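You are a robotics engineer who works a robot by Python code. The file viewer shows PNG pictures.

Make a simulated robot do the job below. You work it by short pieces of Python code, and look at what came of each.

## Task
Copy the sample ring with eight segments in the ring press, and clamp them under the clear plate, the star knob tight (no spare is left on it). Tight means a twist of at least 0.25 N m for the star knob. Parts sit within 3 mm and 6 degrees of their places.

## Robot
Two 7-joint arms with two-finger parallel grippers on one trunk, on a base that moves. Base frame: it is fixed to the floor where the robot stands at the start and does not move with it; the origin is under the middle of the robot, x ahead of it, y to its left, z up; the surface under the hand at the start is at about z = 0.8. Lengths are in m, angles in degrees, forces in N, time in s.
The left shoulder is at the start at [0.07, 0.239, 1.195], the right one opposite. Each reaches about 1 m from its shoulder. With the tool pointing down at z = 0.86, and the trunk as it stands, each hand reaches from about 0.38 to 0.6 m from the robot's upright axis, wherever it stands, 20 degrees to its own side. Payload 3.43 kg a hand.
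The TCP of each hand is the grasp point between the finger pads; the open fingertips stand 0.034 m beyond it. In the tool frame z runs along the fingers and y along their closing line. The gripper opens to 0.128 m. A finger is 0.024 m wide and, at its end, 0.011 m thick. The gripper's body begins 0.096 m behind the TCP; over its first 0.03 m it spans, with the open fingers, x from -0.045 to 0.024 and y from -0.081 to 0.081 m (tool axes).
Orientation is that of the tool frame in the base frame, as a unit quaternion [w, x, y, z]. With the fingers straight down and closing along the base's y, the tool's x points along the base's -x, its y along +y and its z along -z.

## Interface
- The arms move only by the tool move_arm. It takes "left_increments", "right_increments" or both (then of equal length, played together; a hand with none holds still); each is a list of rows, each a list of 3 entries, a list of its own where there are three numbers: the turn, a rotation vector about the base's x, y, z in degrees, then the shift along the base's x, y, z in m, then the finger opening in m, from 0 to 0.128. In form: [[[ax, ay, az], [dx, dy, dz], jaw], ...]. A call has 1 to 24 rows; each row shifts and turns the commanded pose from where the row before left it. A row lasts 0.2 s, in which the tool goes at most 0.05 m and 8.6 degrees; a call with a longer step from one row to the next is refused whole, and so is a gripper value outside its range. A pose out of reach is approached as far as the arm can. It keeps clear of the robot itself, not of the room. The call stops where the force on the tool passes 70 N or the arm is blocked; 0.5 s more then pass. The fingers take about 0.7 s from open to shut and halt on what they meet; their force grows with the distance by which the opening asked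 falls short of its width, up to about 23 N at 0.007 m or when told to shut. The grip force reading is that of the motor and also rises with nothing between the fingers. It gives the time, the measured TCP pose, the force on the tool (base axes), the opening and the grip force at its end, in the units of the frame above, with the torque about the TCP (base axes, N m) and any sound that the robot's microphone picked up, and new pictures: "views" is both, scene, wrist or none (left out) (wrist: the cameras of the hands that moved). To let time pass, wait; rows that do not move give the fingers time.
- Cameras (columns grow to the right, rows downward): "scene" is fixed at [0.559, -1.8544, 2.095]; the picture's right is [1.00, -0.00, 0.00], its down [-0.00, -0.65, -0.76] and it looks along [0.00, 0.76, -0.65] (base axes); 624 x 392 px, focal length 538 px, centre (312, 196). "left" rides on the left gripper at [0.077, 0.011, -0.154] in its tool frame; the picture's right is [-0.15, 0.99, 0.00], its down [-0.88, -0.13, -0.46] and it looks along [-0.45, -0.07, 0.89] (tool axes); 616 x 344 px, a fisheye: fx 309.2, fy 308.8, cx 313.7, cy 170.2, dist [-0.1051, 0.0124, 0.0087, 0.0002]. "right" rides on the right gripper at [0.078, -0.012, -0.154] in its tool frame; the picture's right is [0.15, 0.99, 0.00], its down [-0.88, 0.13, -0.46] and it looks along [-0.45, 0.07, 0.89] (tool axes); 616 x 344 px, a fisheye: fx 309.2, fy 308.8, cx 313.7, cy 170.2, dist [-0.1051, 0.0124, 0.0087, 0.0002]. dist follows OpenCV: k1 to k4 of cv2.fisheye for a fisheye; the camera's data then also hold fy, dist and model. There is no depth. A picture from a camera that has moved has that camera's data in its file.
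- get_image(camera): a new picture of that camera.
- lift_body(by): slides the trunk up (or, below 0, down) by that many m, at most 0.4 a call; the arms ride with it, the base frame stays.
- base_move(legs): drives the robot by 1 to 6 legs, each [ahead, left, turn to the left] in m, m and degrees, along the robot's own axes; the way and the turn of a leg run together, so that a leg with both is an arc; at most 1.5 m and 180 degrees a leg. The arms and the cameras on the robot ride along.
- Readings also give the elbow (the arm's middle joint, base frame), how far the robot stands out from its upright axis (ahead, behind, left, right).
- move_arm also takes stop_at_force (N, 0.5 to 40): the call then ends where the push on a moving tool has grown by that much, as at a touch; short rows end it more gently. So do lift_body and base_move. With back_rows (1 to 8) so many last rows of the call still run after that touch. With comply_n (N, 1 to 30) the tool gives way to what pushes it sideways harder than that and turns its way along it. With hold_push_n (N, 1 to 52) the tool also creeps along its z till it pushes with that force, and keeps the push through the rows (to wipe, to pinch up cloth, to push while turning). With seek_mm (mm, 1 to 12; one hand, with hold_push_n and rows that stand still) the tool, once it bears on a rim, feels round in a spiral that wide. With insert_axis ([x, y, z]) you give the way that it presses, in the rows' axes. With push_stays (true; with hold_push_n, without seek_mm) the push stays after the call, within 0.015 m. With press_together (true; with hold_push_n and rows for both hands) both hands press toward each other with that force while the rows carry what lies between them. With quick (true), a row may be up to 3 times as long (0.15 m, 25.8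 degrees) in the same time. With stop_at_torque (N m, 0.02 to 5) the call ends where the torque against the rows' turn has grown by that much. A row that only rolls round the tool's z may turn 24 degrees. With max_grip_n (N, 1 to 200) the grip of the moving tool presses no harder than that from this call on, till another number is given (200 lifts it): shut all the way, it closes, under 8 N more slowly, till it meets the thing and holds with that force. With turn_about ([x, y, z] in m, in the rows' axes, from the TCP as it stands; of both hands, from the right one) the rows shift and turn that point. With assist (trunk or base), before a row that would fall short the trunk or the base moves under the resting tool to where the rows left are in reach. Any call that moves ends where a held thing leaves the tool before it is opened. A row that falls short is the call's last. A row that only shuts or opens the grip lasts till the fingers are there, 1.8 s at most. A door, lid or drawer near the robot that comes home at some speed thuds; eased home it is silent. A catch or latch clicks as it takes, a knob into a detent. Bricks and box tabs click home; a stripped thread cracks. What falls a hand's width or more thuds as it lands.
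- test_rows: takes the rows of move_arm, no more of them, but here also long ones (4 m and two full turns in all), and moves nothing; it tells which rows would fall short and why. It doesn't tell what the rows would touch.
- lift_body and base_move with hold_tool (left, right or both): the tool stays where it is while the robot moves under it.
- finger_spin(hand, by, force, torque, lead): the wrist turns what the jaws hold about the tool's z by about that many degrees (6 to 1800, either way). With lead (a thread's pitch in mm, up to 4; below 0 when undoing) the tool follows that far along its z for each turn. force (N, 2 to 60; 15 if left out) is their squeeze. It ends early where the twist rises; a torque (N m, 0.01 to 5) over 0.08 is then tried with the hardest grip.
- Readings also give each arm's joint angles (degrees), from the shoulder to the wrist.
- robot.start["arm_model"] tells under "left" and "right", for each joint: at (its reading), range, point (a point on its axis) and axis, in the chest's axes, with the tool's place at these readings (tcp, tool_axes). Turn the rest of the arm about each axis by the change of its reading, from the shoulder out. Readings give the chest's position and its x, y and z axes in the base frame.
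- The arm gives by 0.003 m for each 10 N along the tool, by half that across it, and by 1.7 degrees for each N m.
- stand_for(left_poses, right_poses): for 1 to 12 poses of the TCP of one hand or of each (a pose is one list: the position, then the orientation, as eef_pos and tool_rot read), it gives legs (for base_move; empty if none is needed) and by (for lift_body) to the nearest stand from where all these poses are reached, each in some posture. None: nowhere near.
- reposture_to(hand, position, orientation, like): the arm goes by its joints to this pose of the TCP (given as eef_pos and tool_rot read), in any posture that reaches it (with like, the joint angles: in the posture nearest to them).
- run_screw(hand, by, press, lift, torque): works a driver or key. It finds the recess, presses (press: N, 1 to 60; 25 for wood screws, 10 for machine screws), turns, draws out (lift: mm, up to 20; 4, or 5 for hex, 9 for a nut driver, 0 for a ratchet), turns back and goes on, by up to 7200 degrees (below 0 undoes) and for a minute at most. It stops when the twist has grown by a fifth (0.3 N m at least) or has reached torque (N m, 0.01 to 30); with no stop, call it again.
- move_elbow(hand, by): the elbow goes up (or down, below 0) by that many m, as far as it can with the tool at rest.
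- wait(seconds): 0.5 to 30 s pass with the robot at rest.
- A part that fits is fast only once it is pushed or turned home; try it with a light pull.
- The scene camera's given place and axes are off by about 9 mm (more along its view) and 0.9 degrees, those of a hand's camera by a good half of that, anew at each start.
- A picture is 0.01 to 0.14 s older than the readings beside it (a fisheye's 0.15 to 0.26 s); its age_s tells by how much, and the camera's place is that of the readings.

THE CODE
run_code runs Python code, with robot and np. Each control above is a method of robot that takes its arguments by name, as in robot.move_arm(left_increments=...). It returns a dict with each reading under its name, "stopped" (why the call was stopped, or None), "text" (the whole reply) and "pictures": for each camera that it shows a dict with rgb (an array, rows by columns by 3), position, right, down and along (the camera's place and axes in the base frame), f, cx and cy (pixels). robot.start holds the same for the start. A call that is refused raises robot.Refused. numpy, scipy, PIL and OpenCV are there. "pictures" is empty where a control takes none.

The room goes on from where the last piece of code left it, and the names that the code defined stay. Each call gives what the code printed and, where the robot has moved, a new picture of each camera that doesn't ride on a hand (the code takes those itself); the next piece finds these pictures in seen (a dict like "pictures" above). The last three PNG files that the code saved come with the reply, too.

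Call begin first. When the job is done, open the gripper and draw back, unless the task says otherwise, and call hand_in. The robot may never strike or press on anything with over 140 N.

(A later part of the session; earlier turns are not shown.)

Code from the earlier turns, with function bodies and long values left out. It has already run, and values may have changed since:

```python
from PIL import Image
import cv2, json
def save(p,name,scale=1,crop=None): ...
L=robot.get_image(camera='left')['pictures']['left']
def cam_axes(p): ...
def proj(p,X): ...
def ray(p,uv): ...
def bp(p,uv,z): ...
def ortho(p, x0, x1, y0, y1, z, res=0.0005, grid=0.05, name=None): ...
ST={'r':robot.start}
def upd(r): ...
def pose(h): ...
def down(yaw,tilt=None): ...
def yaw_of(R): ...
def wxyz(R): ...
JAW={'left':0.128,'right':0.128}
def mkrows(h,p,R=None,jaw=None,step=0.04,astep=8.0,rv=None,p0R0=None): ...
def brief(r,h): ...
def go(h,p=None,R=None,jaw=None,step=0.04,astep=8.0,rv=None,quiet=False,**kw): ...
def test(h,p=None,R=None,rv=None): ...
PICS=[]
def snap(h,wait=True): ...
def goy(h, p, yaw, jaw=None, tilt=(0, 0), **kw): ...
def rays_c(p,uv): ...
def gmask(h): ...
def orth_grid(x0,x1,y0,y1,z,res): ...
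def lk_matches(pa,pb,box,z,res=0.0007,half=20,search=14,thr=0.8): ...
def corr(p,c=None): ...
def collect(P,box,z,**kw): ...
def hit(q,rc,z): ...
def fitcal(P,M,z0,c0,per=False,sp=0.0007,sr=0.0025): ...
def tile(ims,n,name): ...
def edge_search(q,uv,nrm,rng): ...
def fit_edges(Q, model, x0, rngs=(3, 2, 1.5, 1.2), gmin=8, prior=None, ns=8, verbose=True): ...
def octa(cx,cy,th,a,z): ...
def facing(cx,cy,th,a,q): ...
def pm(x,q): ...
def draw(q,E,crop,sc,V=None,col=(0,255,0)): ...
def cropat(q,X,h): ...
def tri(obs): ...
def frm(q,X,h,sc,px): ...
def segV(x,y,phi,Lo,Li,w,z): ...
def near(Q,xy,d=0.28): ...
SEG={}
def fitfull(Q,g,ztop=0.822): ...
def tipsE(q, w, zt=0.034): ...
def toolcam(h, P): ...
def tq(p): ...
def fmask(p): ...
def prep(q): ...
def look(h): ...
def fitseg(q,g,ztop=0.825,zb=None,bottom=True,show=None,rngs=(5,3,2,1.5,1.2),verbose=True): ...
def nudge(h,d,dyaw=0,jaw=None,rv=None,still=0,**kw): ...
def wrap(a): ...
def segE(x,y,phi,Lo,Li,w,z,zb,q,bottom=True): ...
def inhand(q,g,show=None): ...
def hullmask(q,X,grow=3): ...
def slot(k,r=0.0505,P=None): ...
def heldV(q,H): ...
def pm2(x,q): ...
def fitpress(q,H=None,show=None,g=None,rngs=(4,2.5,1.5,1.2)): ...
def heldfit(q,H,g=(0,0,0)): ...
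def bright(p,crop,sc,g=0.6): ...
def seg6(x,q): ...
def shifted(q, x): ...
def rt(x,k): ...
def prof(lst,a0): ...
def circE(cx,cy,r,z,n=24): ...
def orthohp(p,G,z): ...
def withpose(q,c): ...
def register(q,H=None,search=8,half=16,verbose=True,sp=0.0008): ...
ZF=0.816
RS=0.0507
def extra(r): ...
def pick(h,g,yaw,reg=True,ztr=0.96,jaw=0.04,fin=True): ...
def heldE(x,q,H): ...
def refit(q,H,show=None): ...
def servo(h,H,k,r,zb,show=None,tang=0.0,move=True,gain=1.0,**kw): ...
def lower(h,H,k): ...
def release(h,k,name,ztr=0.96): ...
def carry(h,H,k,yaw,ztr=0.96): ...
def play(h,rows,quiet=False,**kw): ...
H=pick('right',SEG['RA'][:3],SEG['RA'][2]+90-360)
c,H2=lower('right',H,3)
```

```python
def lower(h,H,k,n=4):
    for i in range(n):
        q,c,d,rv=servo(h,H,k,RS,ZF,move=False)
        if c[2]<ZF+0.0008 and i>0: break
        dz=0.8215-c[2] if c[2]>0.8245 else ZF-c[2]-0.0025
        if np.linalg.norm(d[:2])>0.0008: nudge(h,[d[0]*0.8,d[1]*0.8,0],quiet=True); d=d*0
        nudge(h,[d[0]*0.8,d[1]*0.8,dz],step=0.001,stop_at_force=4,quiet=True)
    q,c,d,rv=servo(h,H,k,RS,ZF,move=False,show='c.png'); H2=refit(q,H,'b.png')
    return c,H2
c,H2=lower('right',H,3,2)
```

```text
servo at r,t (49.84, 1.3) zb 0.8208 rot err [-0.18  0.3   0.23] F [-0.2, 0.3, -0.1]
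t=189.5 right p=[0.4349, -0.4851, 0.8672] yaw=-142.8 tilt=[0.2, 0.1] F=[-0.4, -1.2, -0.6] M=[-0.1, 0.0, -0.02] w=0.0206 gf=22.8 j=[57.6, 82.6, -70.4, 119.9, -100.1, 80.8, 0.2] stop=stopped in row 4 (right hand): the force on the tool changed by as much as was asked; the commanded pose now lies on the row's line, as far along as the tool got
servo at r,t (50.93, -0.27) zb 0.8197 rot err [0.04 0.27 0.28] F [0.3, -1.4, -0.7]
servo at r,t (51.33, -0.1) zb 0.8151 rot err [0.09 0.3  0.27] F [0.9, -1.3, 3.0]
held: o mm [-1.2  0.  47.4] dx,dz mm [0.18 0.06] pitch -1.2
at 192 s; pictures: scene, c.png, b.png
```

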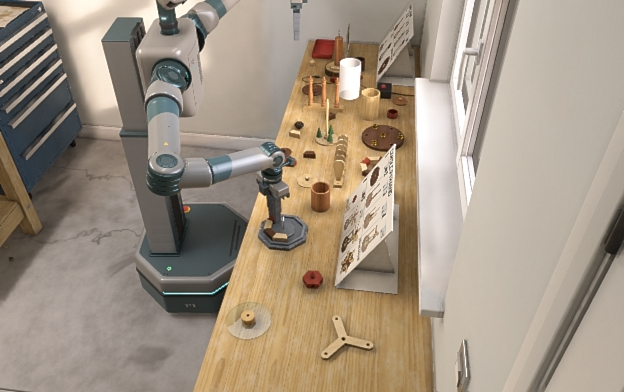

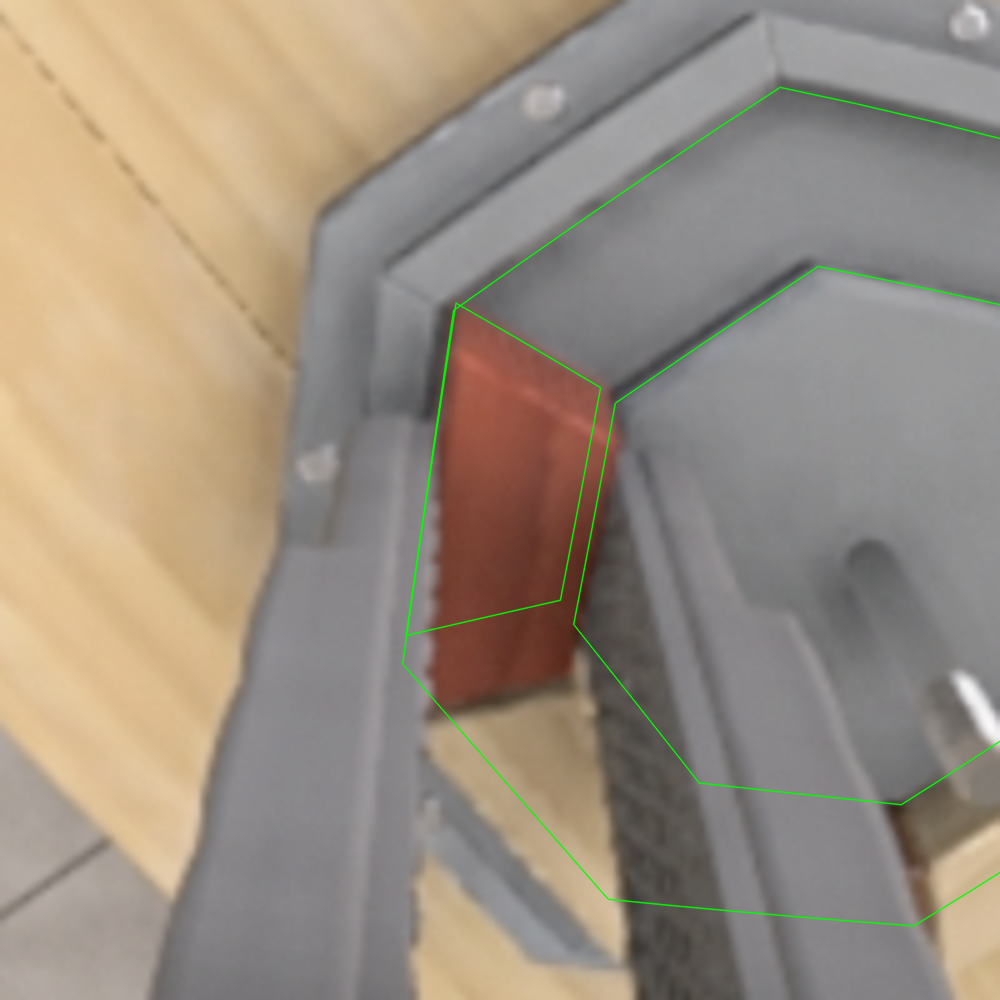

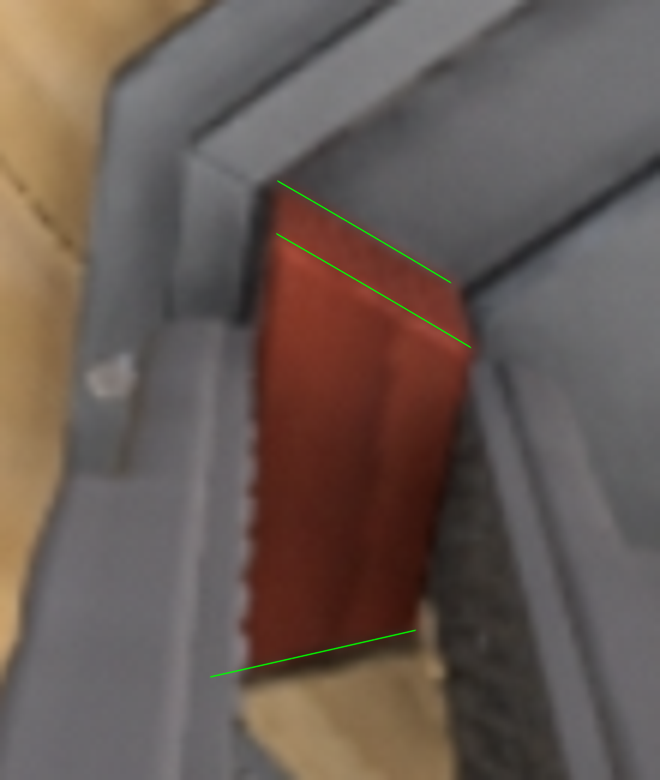

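```python
release('right',3,'R',1.0)
goy('right',[0.47,-0.15,1.0],-90,jaw=0.128); W=[look('right')]
goy('right',[0.47,-0.10,1.0],-20); W.append(look('right'))
goy('right',[0.47,0.07,1.02],-20,dry=True)
save(W[0],'a.png',2); save(W[1],'b.png',2)
ortho(W[1],0.38,0.7,-0.25,0.25,0.825,0.0004,0.02,'c.png');
```

```text
t=198.2 right p=[0.4715, -0.147, 0.9987] yaw=-90.0 tilt=[0.1, -0.1] F=[0.5, 0.1, 0.0] M=[0.01, -0.03, 0.01] w=0.1281 gf=0.0 j=[86.6, 38.0, -77.8, 126.7, -86.4, 99.7, -1.3] stop=None
t=201.8 right p=[0.4681, -0.1028, 1.0003] yaw=-19.8 tilt=[0.2, -0.0] F=[0.0, 0.4, 0.0] M=[-0.02, 0.0, -0.03] w=0.1281 gf=0.2 j=[87.5, 31.8, -79.9, 125.1, -87.0, 98.5, -66.9] stop=None
every row is in reach
at 202 s; pictures: scene, a.png, b.png, c.png
```

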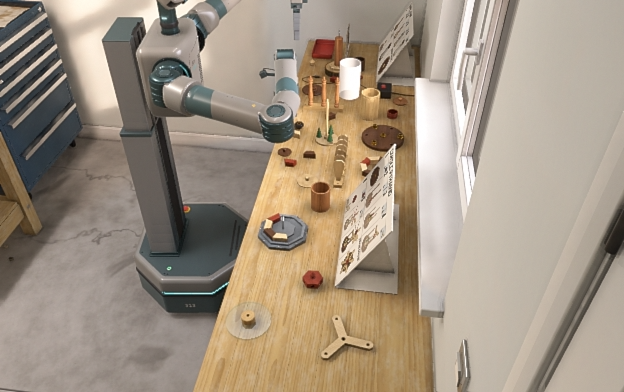

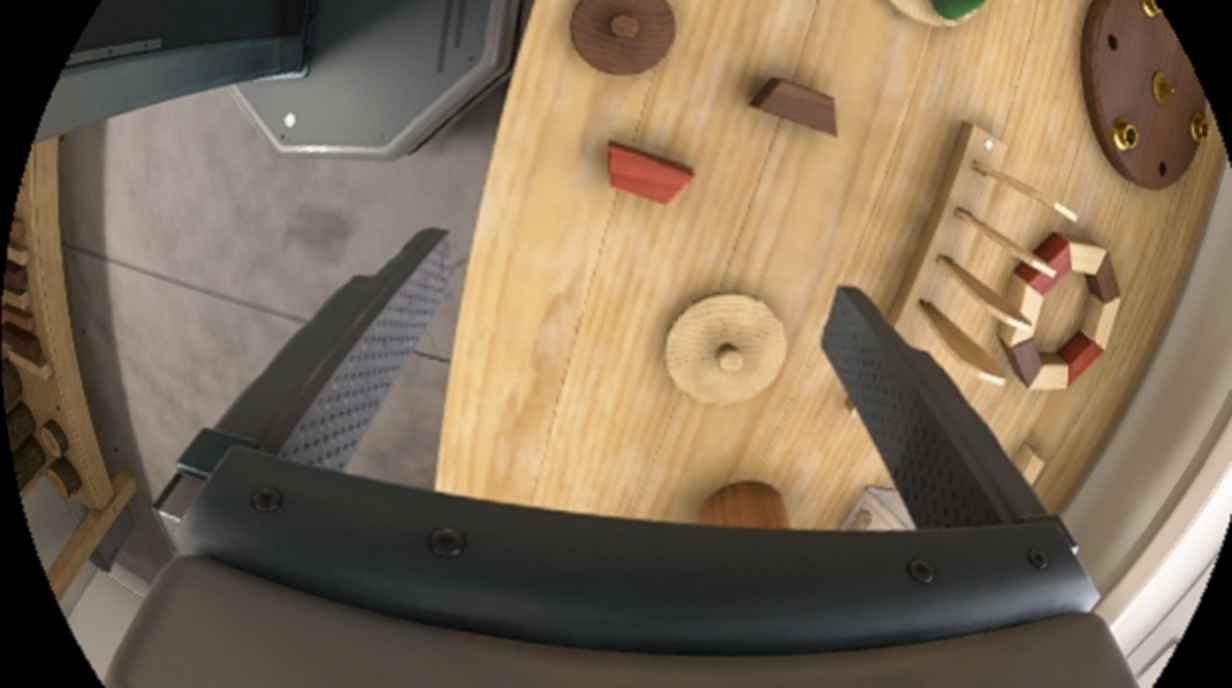

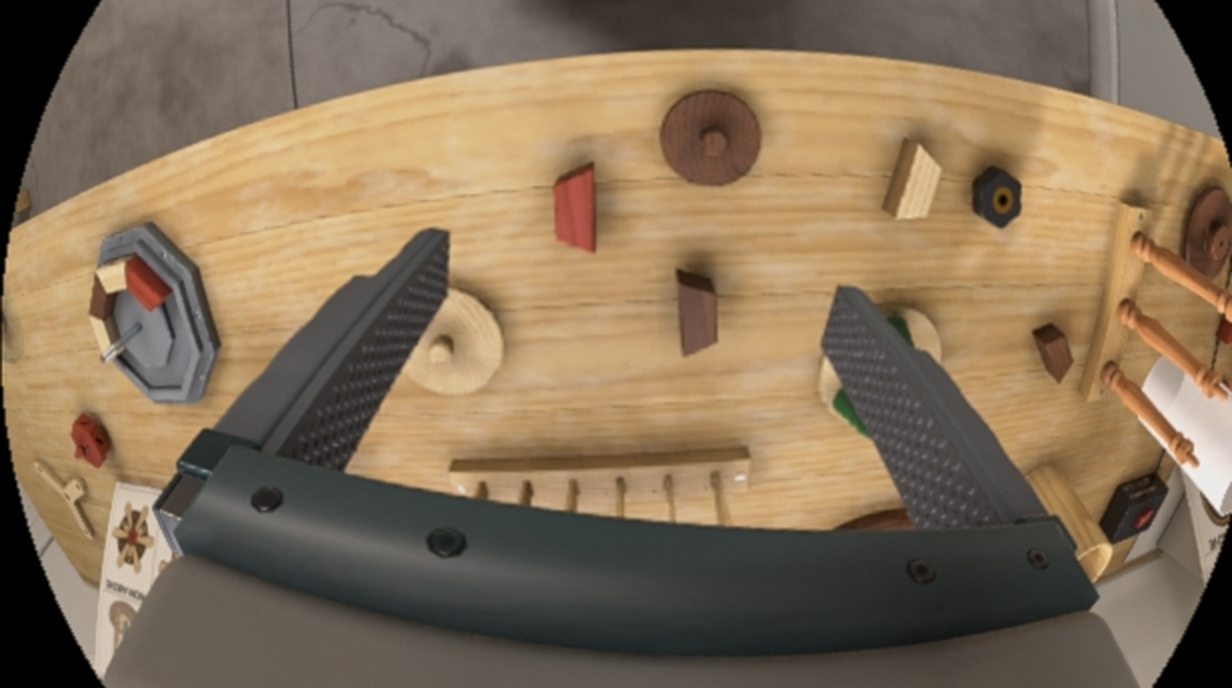

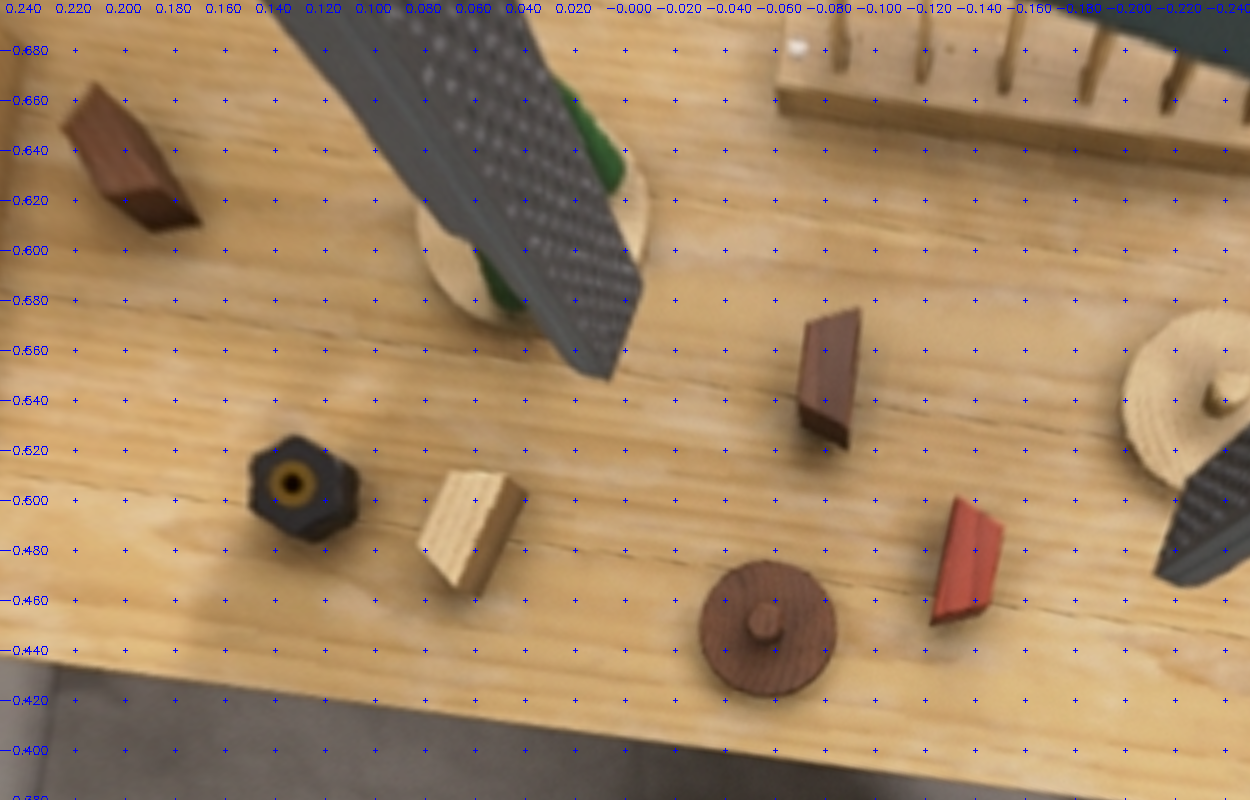

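```python
ims=[]
for k,g in dict(RB=(0.477,-0.137,80),DB=(0.553,-0.082,-95),LC=(0.489,0.065,-113)).items():
    SEG[k],i=fitfull(W,g,0.825); ims+=i+[np.zeros_like(i[0])]*(2-len(i))
tile(ims,2,'d.png')
H=pick('right',SEG['RB'][:3],SEG['RB'][2]-90,reg=False,ztr=0.97)
goy('right',[0.46,-0.35,0.97],-90,quiet=True)
carry('right',H,7,-142.5)
```

```text
fit [0.4748, -0.1385, 78.1606, 0.0485, 0.0299, 0.0204, 0.8303] n 49 med px 0.15
fit [0.5533, -0.0812, -96.6511, 0.0483, 0.0304, 0.0221, 0.8278] n 60 med px 0.14
fit [0.4925, 0.0675, -114.7198, 0.0495, 0.033, 0.0209, 0.8246] n 34 med px 0.1
pick d [  4.    0.7 -18. ] 1.3 [ 0.4766 -0.1391 79.3717]
pick d [  0.3  -1.4 -20.1] -0.4 [ 0.4752 -0.1386 78.7814]
before grip [ 0.4  0.5 44.3]
t=209.3 right p=[0.4763, -0.1394, 0.8459] yaw=-10.8 tilt=[0.1, 0.1] F=[0.1, 0.1, 1.3] M=[-0.01, -0.01, -0.02] w=0.0205 gf=23.8 j=[72.4, 37.4, -87.9, 123.1, -106.7, 90.3, -83.7] stop=None
held: o mm [ 0.4  0.  44.3] dx,dz mm [-1.46  5.15] pitch 2.5
t=212.5 right p=[0.4771, -0.1372, 0.9717] yaw=-11.2 tilt=[-0.4, -0.3] F=[1.1, 0.2, -0.7] M=[-0.01, 0.01, -0.04] w=0.0205 gf=23.5 j=[83.9, 36.8, -80.7, 125.6, -90.6, 97.7, -80.3] stop=None
servo at r,t (52.14, -0.71) zb 0.8659 rot err [-0.31  0.1  -0.14] F [-0.5, -0.2, -0.1]
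servo at r,t (52.92, -1.34) zb 0.8525 rot err [0.14 0.09 0.38] F [0.5, 1.0, -0.8]
servo at r,t (53.71, 0.71) zb 0.8459 rot err [ 0.1   0.01 -0.13] F [0.0, -0.6, -0.2]
servo at r,t (54.74, -0.02) zb 0.833 rot err [ 0.11  0.02 -0.13] F [0.0, 0.3, 0.6]
servo at r,t (50.35, -0.44) zb 0.8298 rot err [-0.28 -0.1   0.28] F [0.1, -0.1, -0.2]
servo at r,t (51.38, -0.05) zb 0.8286 rot err [ 0.25 -0.19 -0.25] F [1.1, 0.0, 0.4]
servo at r,t (50.36, 0.81) zb 0.8262 rot err [-0.32  0.28  0.25] F [0.2, 0.1, 0.2]
servo at r,t (50.91, 0.15) zb 0.826 rot err [ 0.17  0.21 -0.25] F [0.0, 0.3, -0.8]
at 229 s; pictures: scene, a.png, b.png, c.png
```

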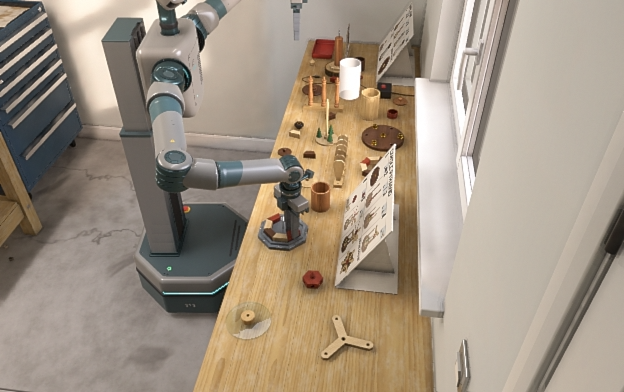

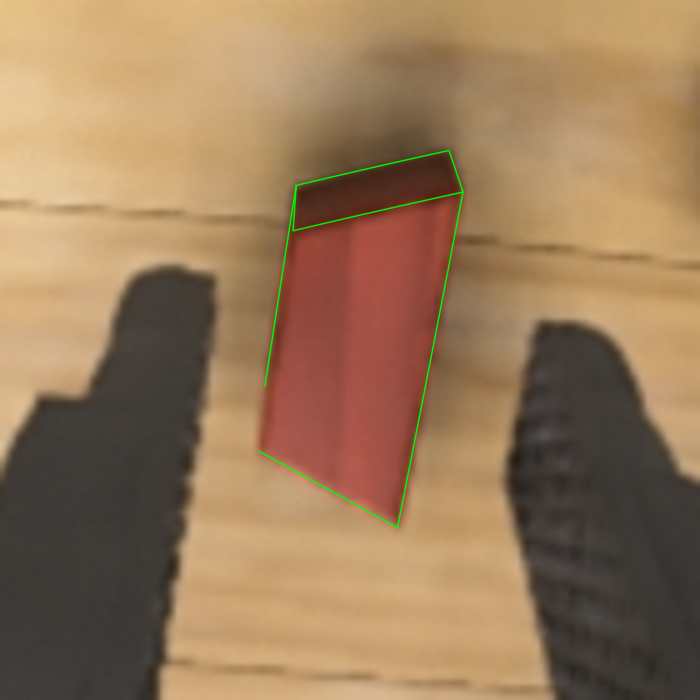

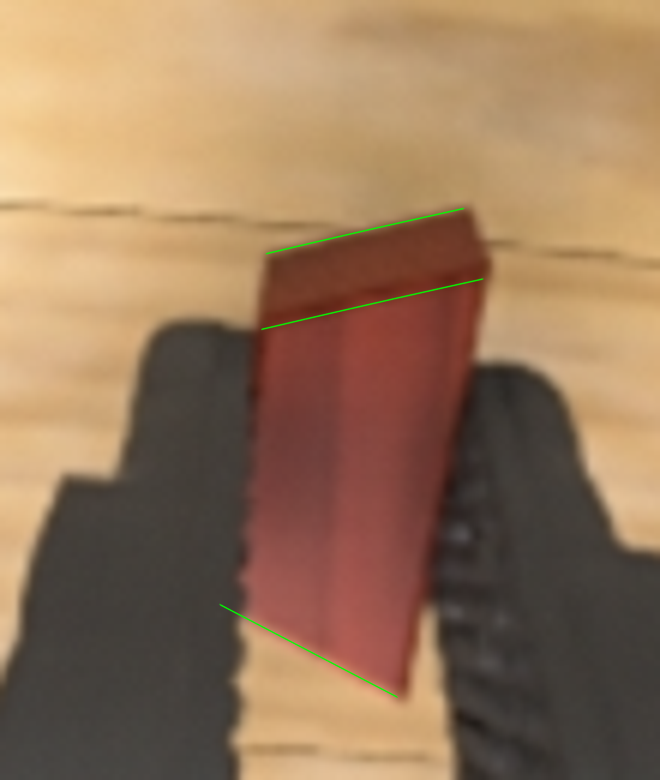

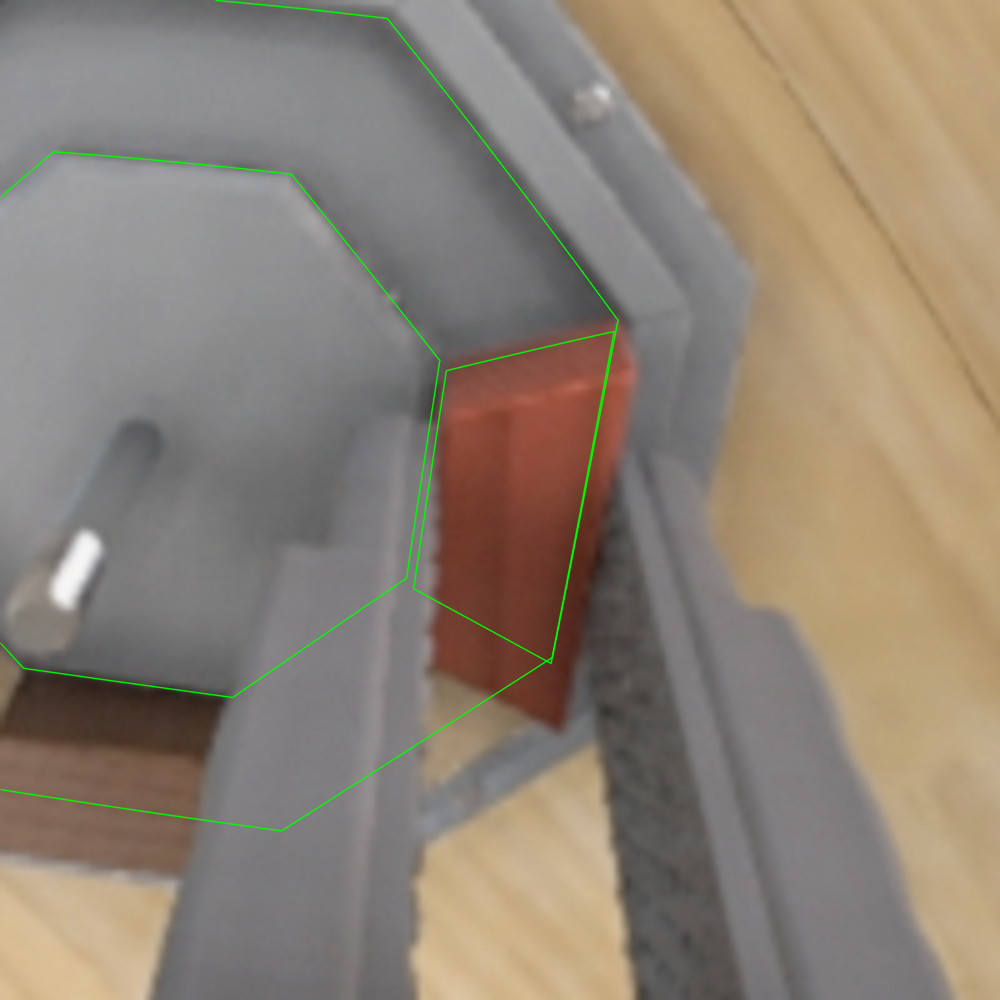

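```python
def refit(q,H,show=None):
    q=dict(q); m=fmask(q); q['mask']=cv2.dilate(m,np.ones((3,3),np.uint8))
    xs=fit_edges([q],lambda x,q:heldE([x[0],0,0,x[1]],q,H),[0,0],rngs=(2.5,1.5,1.2),gmin=4,prior=lambda x:np.array([x[1]/4]),verbose=False)
    x1=fit_edges([q],lambda x,q:heldE([x[0],0,0,0],q,H),[0],rngs=(3,1.5,1.2),gmin=4,verbose=False)
    print('held: o mm',np.round(H['o']*1000,1),'dx mm',np.round(x1[0]*1000,2),'| dx',np.round(xs[0]*1000,2),'pitch',round(xs[1],1))
    if show:
        E,Vv=heldE([x1[0],0,0,0],q,H); Image.fromarray(draw(q,E,(265,70,375,200),6,Vv)).save(show)
    H=dict(H); H['pitch']=xs[1]; H['o']=H['o']+np.array([x1[0],0,0]); return H
H['o']=np.array([0.0004,0,0.0445])
H=refit(look('right'),H,'a.png')
for i in range(4):
    q,c,d,rv=servo('right',H,7,RS,0.826,move=False)
    if np.linalg.norm(d[:2])<0.0005: break
    nudge('right',[d[0]*0.8,d[1]*0.8,0],quiet=True)
c,H2=lower('right',H,7)
```

```text
held: o mm [ 0.4  0.  44.5] dx mm 0.25 | dx -0.14 pitch -1.6
servo at r,t (50.8, 2.01) zb 0.8258 rot err [ 0.15  0.21 -0.25] F [0.6, -0.4, 0.5]
servo at r,t (50.5, -0.04) zb 0.8263 rot err [ 0.15  0.2  -0.26] F [0.8, -0.6, -0.1]
servo at r,t (50.42, 0.1) zb 0.8264 rot err [ 0.16  0.2  -0.24] F [0.1, -0.3, -0.6]
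servo at r,t (50.45, -0.21) zb 0.822 rot err [ 0.12  0.21 -0.27] F [1.1, -0.6, -0.4]
t=235.8 right p=[0.4952, -0.5675, 0.8607] yaw=-142.2 tilt=[0.1, -0.1] F=[1.6, -0.3, 0.9] M=[0.02, 0.01, 0.02] w=0.0205 gf=23.5 j=[72.4, 80.0, -84.9, 100.7, -95.6, 78.3, -16.6] stop=stopped in row 9 (right hand): the force on the tool changed by as much as was asked; the commanded pose now lies on the row's line, as far along as the tool got
servo at r,t (50.75, -0.51) zb 0.8161 rot err [ 0.16  0.15 -0.25] F [-1.1, 0.0, 0.9]
servo at r,t (50.84, 0.44) zb 0.8161 rot err [ 0.16  0.18 -0.26] F [-0.1, -0.5, 0.7]
held: o mm [ 0.6  0.  44.5] dx mm -0.38 | dx -0.58 pitch -1.5
at 237 s; pictures: scene, a.png, c.png, b.png
```

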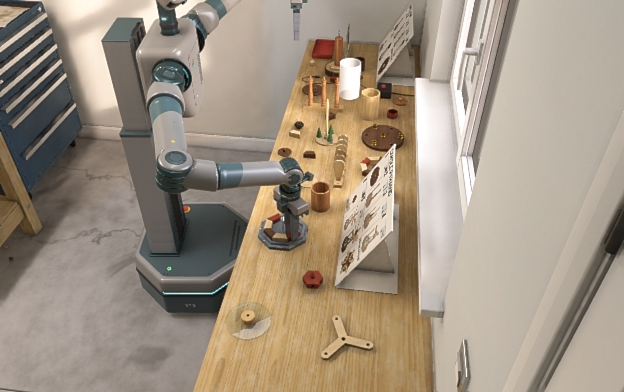

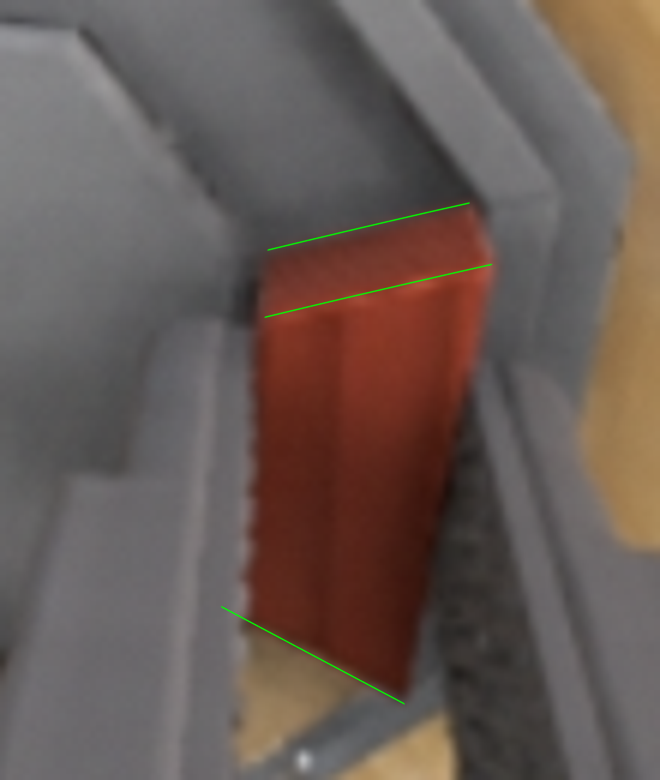

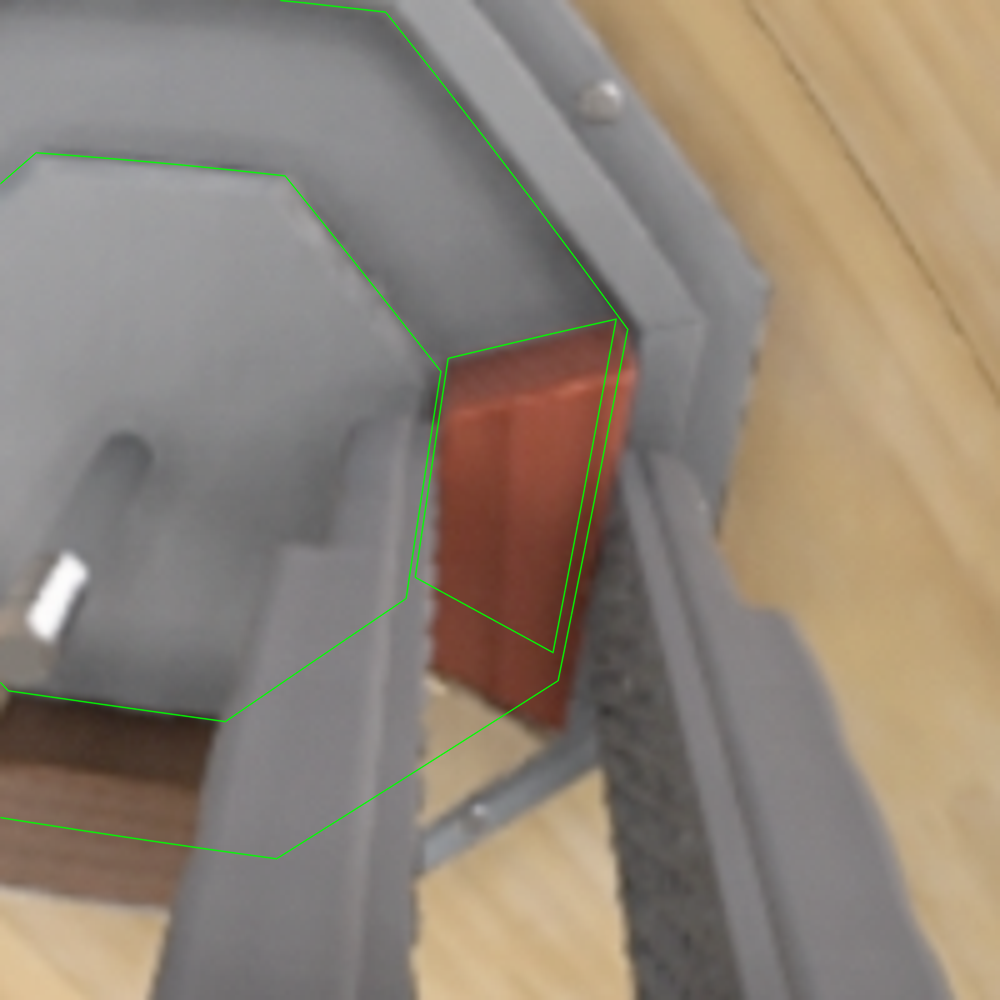

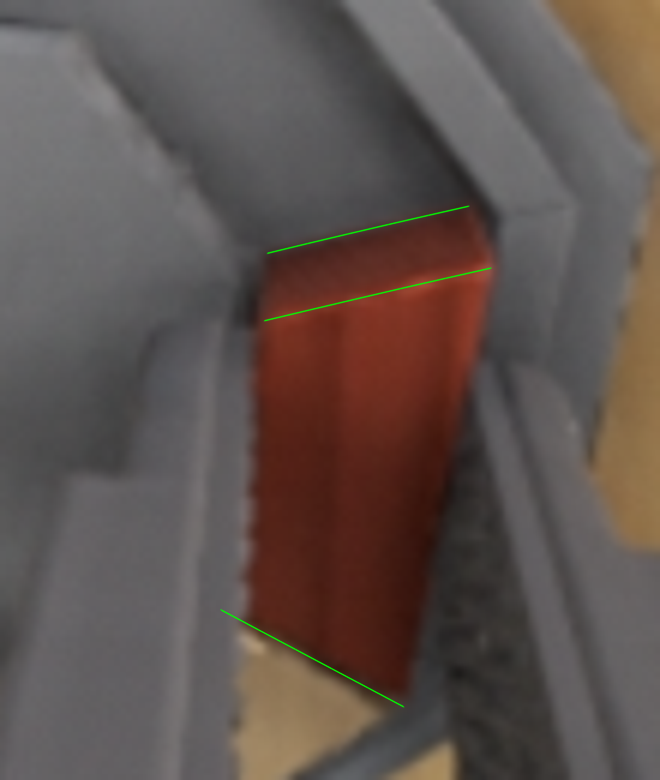

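```python
release('right',7,'R',0.97)
goy('right',[0.46,-0.35,0.97],-90,quiet=True)
goy('right',[0.47,-0.10,0.97],-25)
print(ST['r']['right_elbow'],ST['r']['left_elbow'])
goy('right',[0.4925,0.0675,0.97],-24.7,dry=True)
goy('right',[0.4925,0.0675,0.845],-24.7,dry=True)
goy('right',[0.505,0.13,0.845],-24.7,dry=True)
Lc=[corr(PICS[0]),corr(PICS[1])]
SP=tri([(L,(1002/2,207/2)),(PICS[0],(919/2,208/2)),(PICS[1],(258/2,418/2))])
```

```text
t=246.3 right p=[0.4696, -0.0977, 0.973] yaw=-24.7 tilt=[-0.3, 0.1] F=[-0.2, 0.2, 0.7] M=[-0.03, 0.01, 0.03] w=0.0446 gf=0.0 j=[83.3, 31.1, -79.4, 124.7, -90.5, 99.0, -62.3] stop=None
[0.449, -0.4341, 1.1562] [0.2915, 0.5963, 1.292]
every row is in reach
every row is in reach
every row is in reach
tri [0.618  0.0468 1.003 ] [[-1.1, -3.8], [-0.4, -1.5], [1.0, 3.4]]
at 246 s; pictures: scene
```

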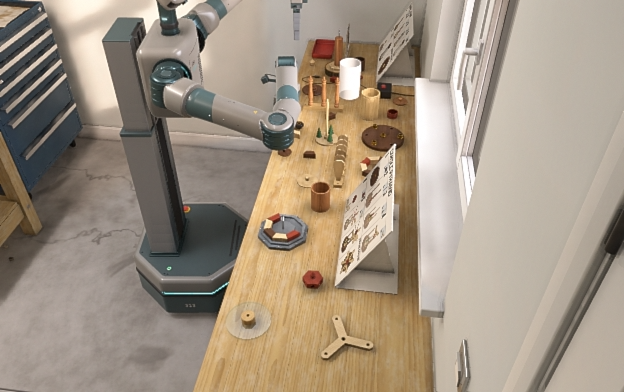

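```python
H=pick('right',SEG['LC'][:3],SEG['LC'][2]+90,reg=False,ztr=0.97,jaw=0.036)
K0=look('right')
goy('right',[0.47,-0.10,0.97],-25,quiet=True)
goy('right',[0.46,-0.35,0.97],-150,quiet=True)
carry('right',H,0,-277.5)
```

```text
pick d [ -0.    0.4 -16.2] 0.3 [ 4.933000e-01  6.770000e-02 -1.144095e+02]
pick d [  0.5   0.6 -22.8] -2.3 [ 4.934000e-01  6.590000e-02 -1.170992e+02]
before grip [-0.3  1.2 45.1]
t=254.3 right p=[0.4921, 0.0661, 0.8475] yaw=-26.9 tilt=[0.2, -0.3] F=[-0.3, 0.2, -0.3] M=[0.0, 0.0, 0.0] w=0.0206 gf=22.9 j=[75.3, 8.8, -90.4, 103.7, -105.2, 91.1, -58.2] stop=None
held: o mm [-0.3  0.  45.1] dx mm -0.48 | dx 0.08 pitch 3.1
t=257.4 right p=[0.4921, 0.065, 0.9708] yaw=-27.1 tilt=[0.1, 0.2] F=[0.0, -0.3, -0.7] M=[0.01, 0.03, -0.01] w=0.0206 gf=22.7 j=[84.9, 8.8, -82.2, 106.6, -93.3, 97.9, -55.9] stop=None
servo at r,t (53.76, 0.11) zb 0.8676 rot err [-0.08 -0.11  0.02] F [0.6, -0.7, -0.1]
servo at r,t (53.08, 1.29) zb 0.8496 rot err [-0.1   0.25  0.  ] F [-0.6, -0.3, 0.0]
servo at r,t (53.26, -0.18) zb 0.8453 rot err [-0.14  0.22  0.02] F [0.0, 0.0, -1.2]
servo at r,t (52.65, -0.95) zb 0.8311 rot err [-0.15 -0.31  0.01] F [0.2, -0.8, 0.1]
servo at r,t (50.46, 0.43) zb 0.8288 rot err [ 0.32  0.14 -0.02] F [0.1, 0.8, -0.6]
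servo at r,t (50.26, -0.03) zb 0.8267 rot err [-0.19  0.1  -0.01] F [-0.7, -0.8, -0.8]
servo at r,t (51.08, 0.59) zb 0.8254 rot err [-0.18  0.1  -0.  ] F [-0.6, -0.1, -0.3]
servo at r,t (50.86, -0.1) zb 0.8262 rot err [ 0.28 -0.5   0.02] F [0.3, -0.4, -0.3]
at 278 s; pictures: scene, a.png, b.png, c.png
```

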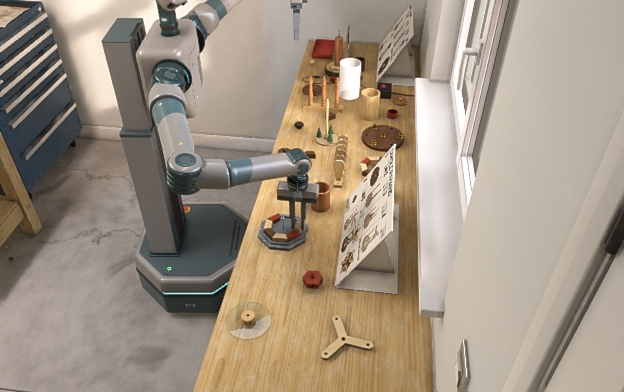

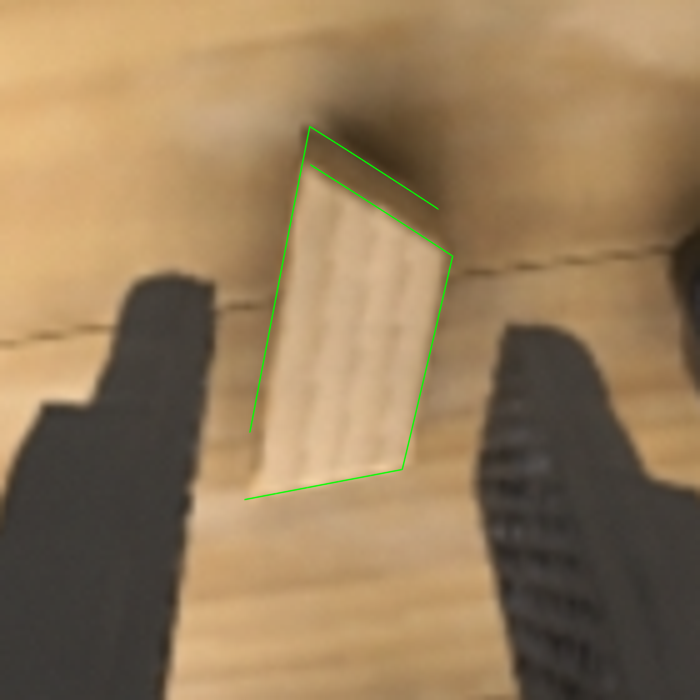

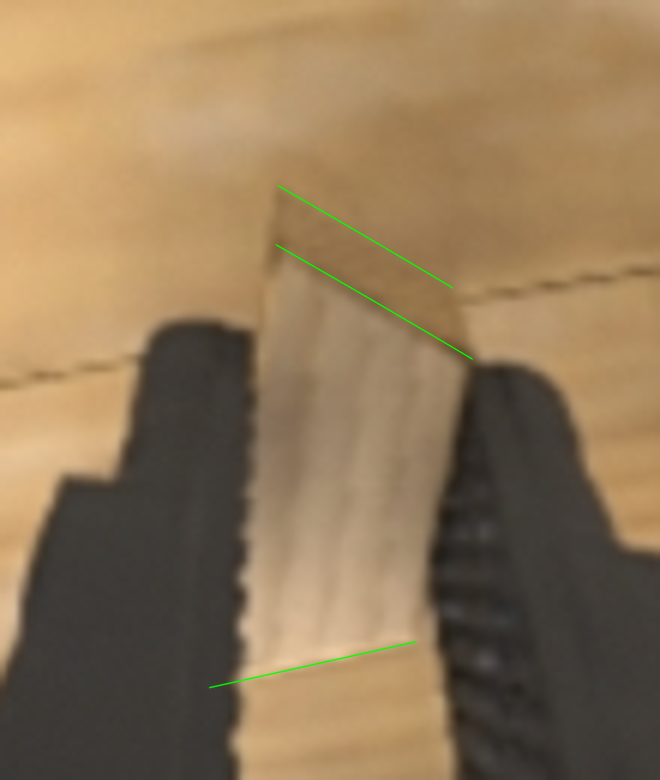

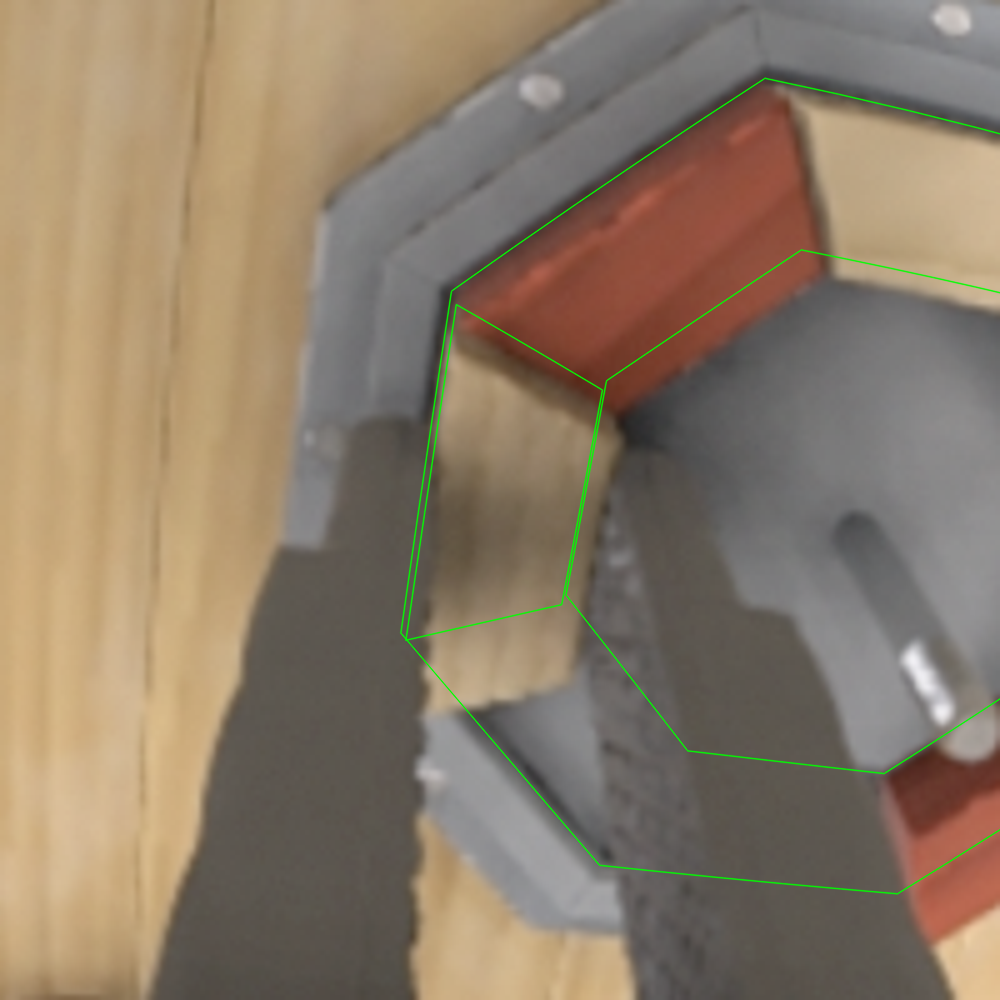

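```python
c,H2=lower('right',H,0)
assert c[2]<ZF+0.0012 and abs(H2['pitch'])<4.5
release('right',0,'L',0.97)
goy('right',[0.46,-0.35,0.97],-150,quiet=True)
goy('right',[0.50,-0.15,0.97],-7,quiet=True)
H=pick('right',SEG['DB'][:3],SEG['DB'][2]+90,reg=False,ztr=0.97)
goy('right',[0.50,-0.15,0.97],-7,quiet=True)
goy('right',[0.46,-0.35,0.97],-150,quiet=True)
carry('right',H,1,-232.5)
```

```text
servo at r,t (50.99, 0.17) zb 0.8262 rot err [ 0.28 -0.46  0.  ] F [0.2, -0.3, 0.6]
servo at r,t (49.99, -0.48) zb 0.8224 rot err [ 0.28 -0.47  0.  ] F [0.3, -0.2, 0.4]
t=282.9 right p=[0.5167, -0.5332, 0.8604] yaw=82.4 tilt=[-0.4, -0.2] F=[-0.2, -0.4, 2.2] M=[0.0, -0.02, 0.02] w=0.0206 gf=22.7 j=[69.4, 75.6, -79.5, 101.0, -96.9, 82.0, 123.0] stop=stopped in row 9 (right hand): the force on the tool changed by as much as was asked; the commanded pose now lies on the row's line, as far along as the tool got
servo at r,t (50.79, 0.3) zb 0.8158 rot err [ 0.27 -0.46  0.  ] F [0.8, 0.0, 0.9]
servo at r,t (50.74, 0.42) zb 0.8158 rot err [ 0.27 -0.44 -0.  ] F [0.1, -0.4, -0.3]
held: o mm [-0.8  0.  45.1] dx mm -0.03 | dx -0.03 pitch -0.0
pick d [ -0.9  -2.  -16.2] 0.7 [ 5.5340e-01 -8.1700e-02 -9.5567e+01]
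pick d [  0.1   0.6 -21.6] -0.0 [ 5.53800e-01 -8.02000e-02 -9.57557e+01]
before grip [ 1.2 -0.1 45.1]
t=303.5 right p=[0.5561, -0.0831, 0.8474] yaw=-5.7 tilt=[0.0, 0.3] F=[-0.3, -0.3, 0.9] M=[0.02, -0.02, 0.0] w=0.0205 gf=23.1 j=[72.3, 27.3, -83.8, 106.1, -105.7, 91.9, -96.7] stop=None
held: o mm [ 1.2  0.  46.2] dx mm -0.58 | dx -0.45 pitch 2.2
t=306.6 right p=[0.5572, -0.084, 0.9718] yaw=-5.7 tilt=[-0.0, -0.1] F=[0.3, -0.1, -0.3] M=[0.0, -0.04, -0.01] w=0.0205 gf=22.9 j=[82.3, 27.0, -77.8, 108.1, -94.2, 100.4, -94.3] stop=None
servo at r,t (53.78, -0.42) zb 0.8648 rot err [ 0.21 -0.03  0.03] F [0.1, -0.5, -0.1]
servo at r,t (53.43, 0.71) zb 0.8497 rot err [ 0.24 -0.    0.02] F [-0.6, -0.2, -0.5]
servo at r,t (54.13, -0.52) zb 0.8465 rot err [-0.31 -0.08  0.02] F [-0.1, 0.0, 0.0]
servo at r,t (53.8, -0.1) zb 0.8326 rot err [-0.3  -0.08  0.02] F [0.3, 1.0, -0.2]
servo at r,t (50.53, 0.37) zb 0.8297 rot err [0.2  0.37 0.01] F [0.0, 0.6, -0.1]
servo at r,t (51.67, -0.3) zb 0.8283 rot err [ 0.19 -0.2   0.01] F [0.0, -0.3, 0.0]
servo at r,t (50.44, -0.32) zb 0.8262 rot err [ 0.18 -0.21  0.02] F [-0.3, -0.7, -0.1]
at 325 s; pictures: scene, a.png, b.png, c.png
```

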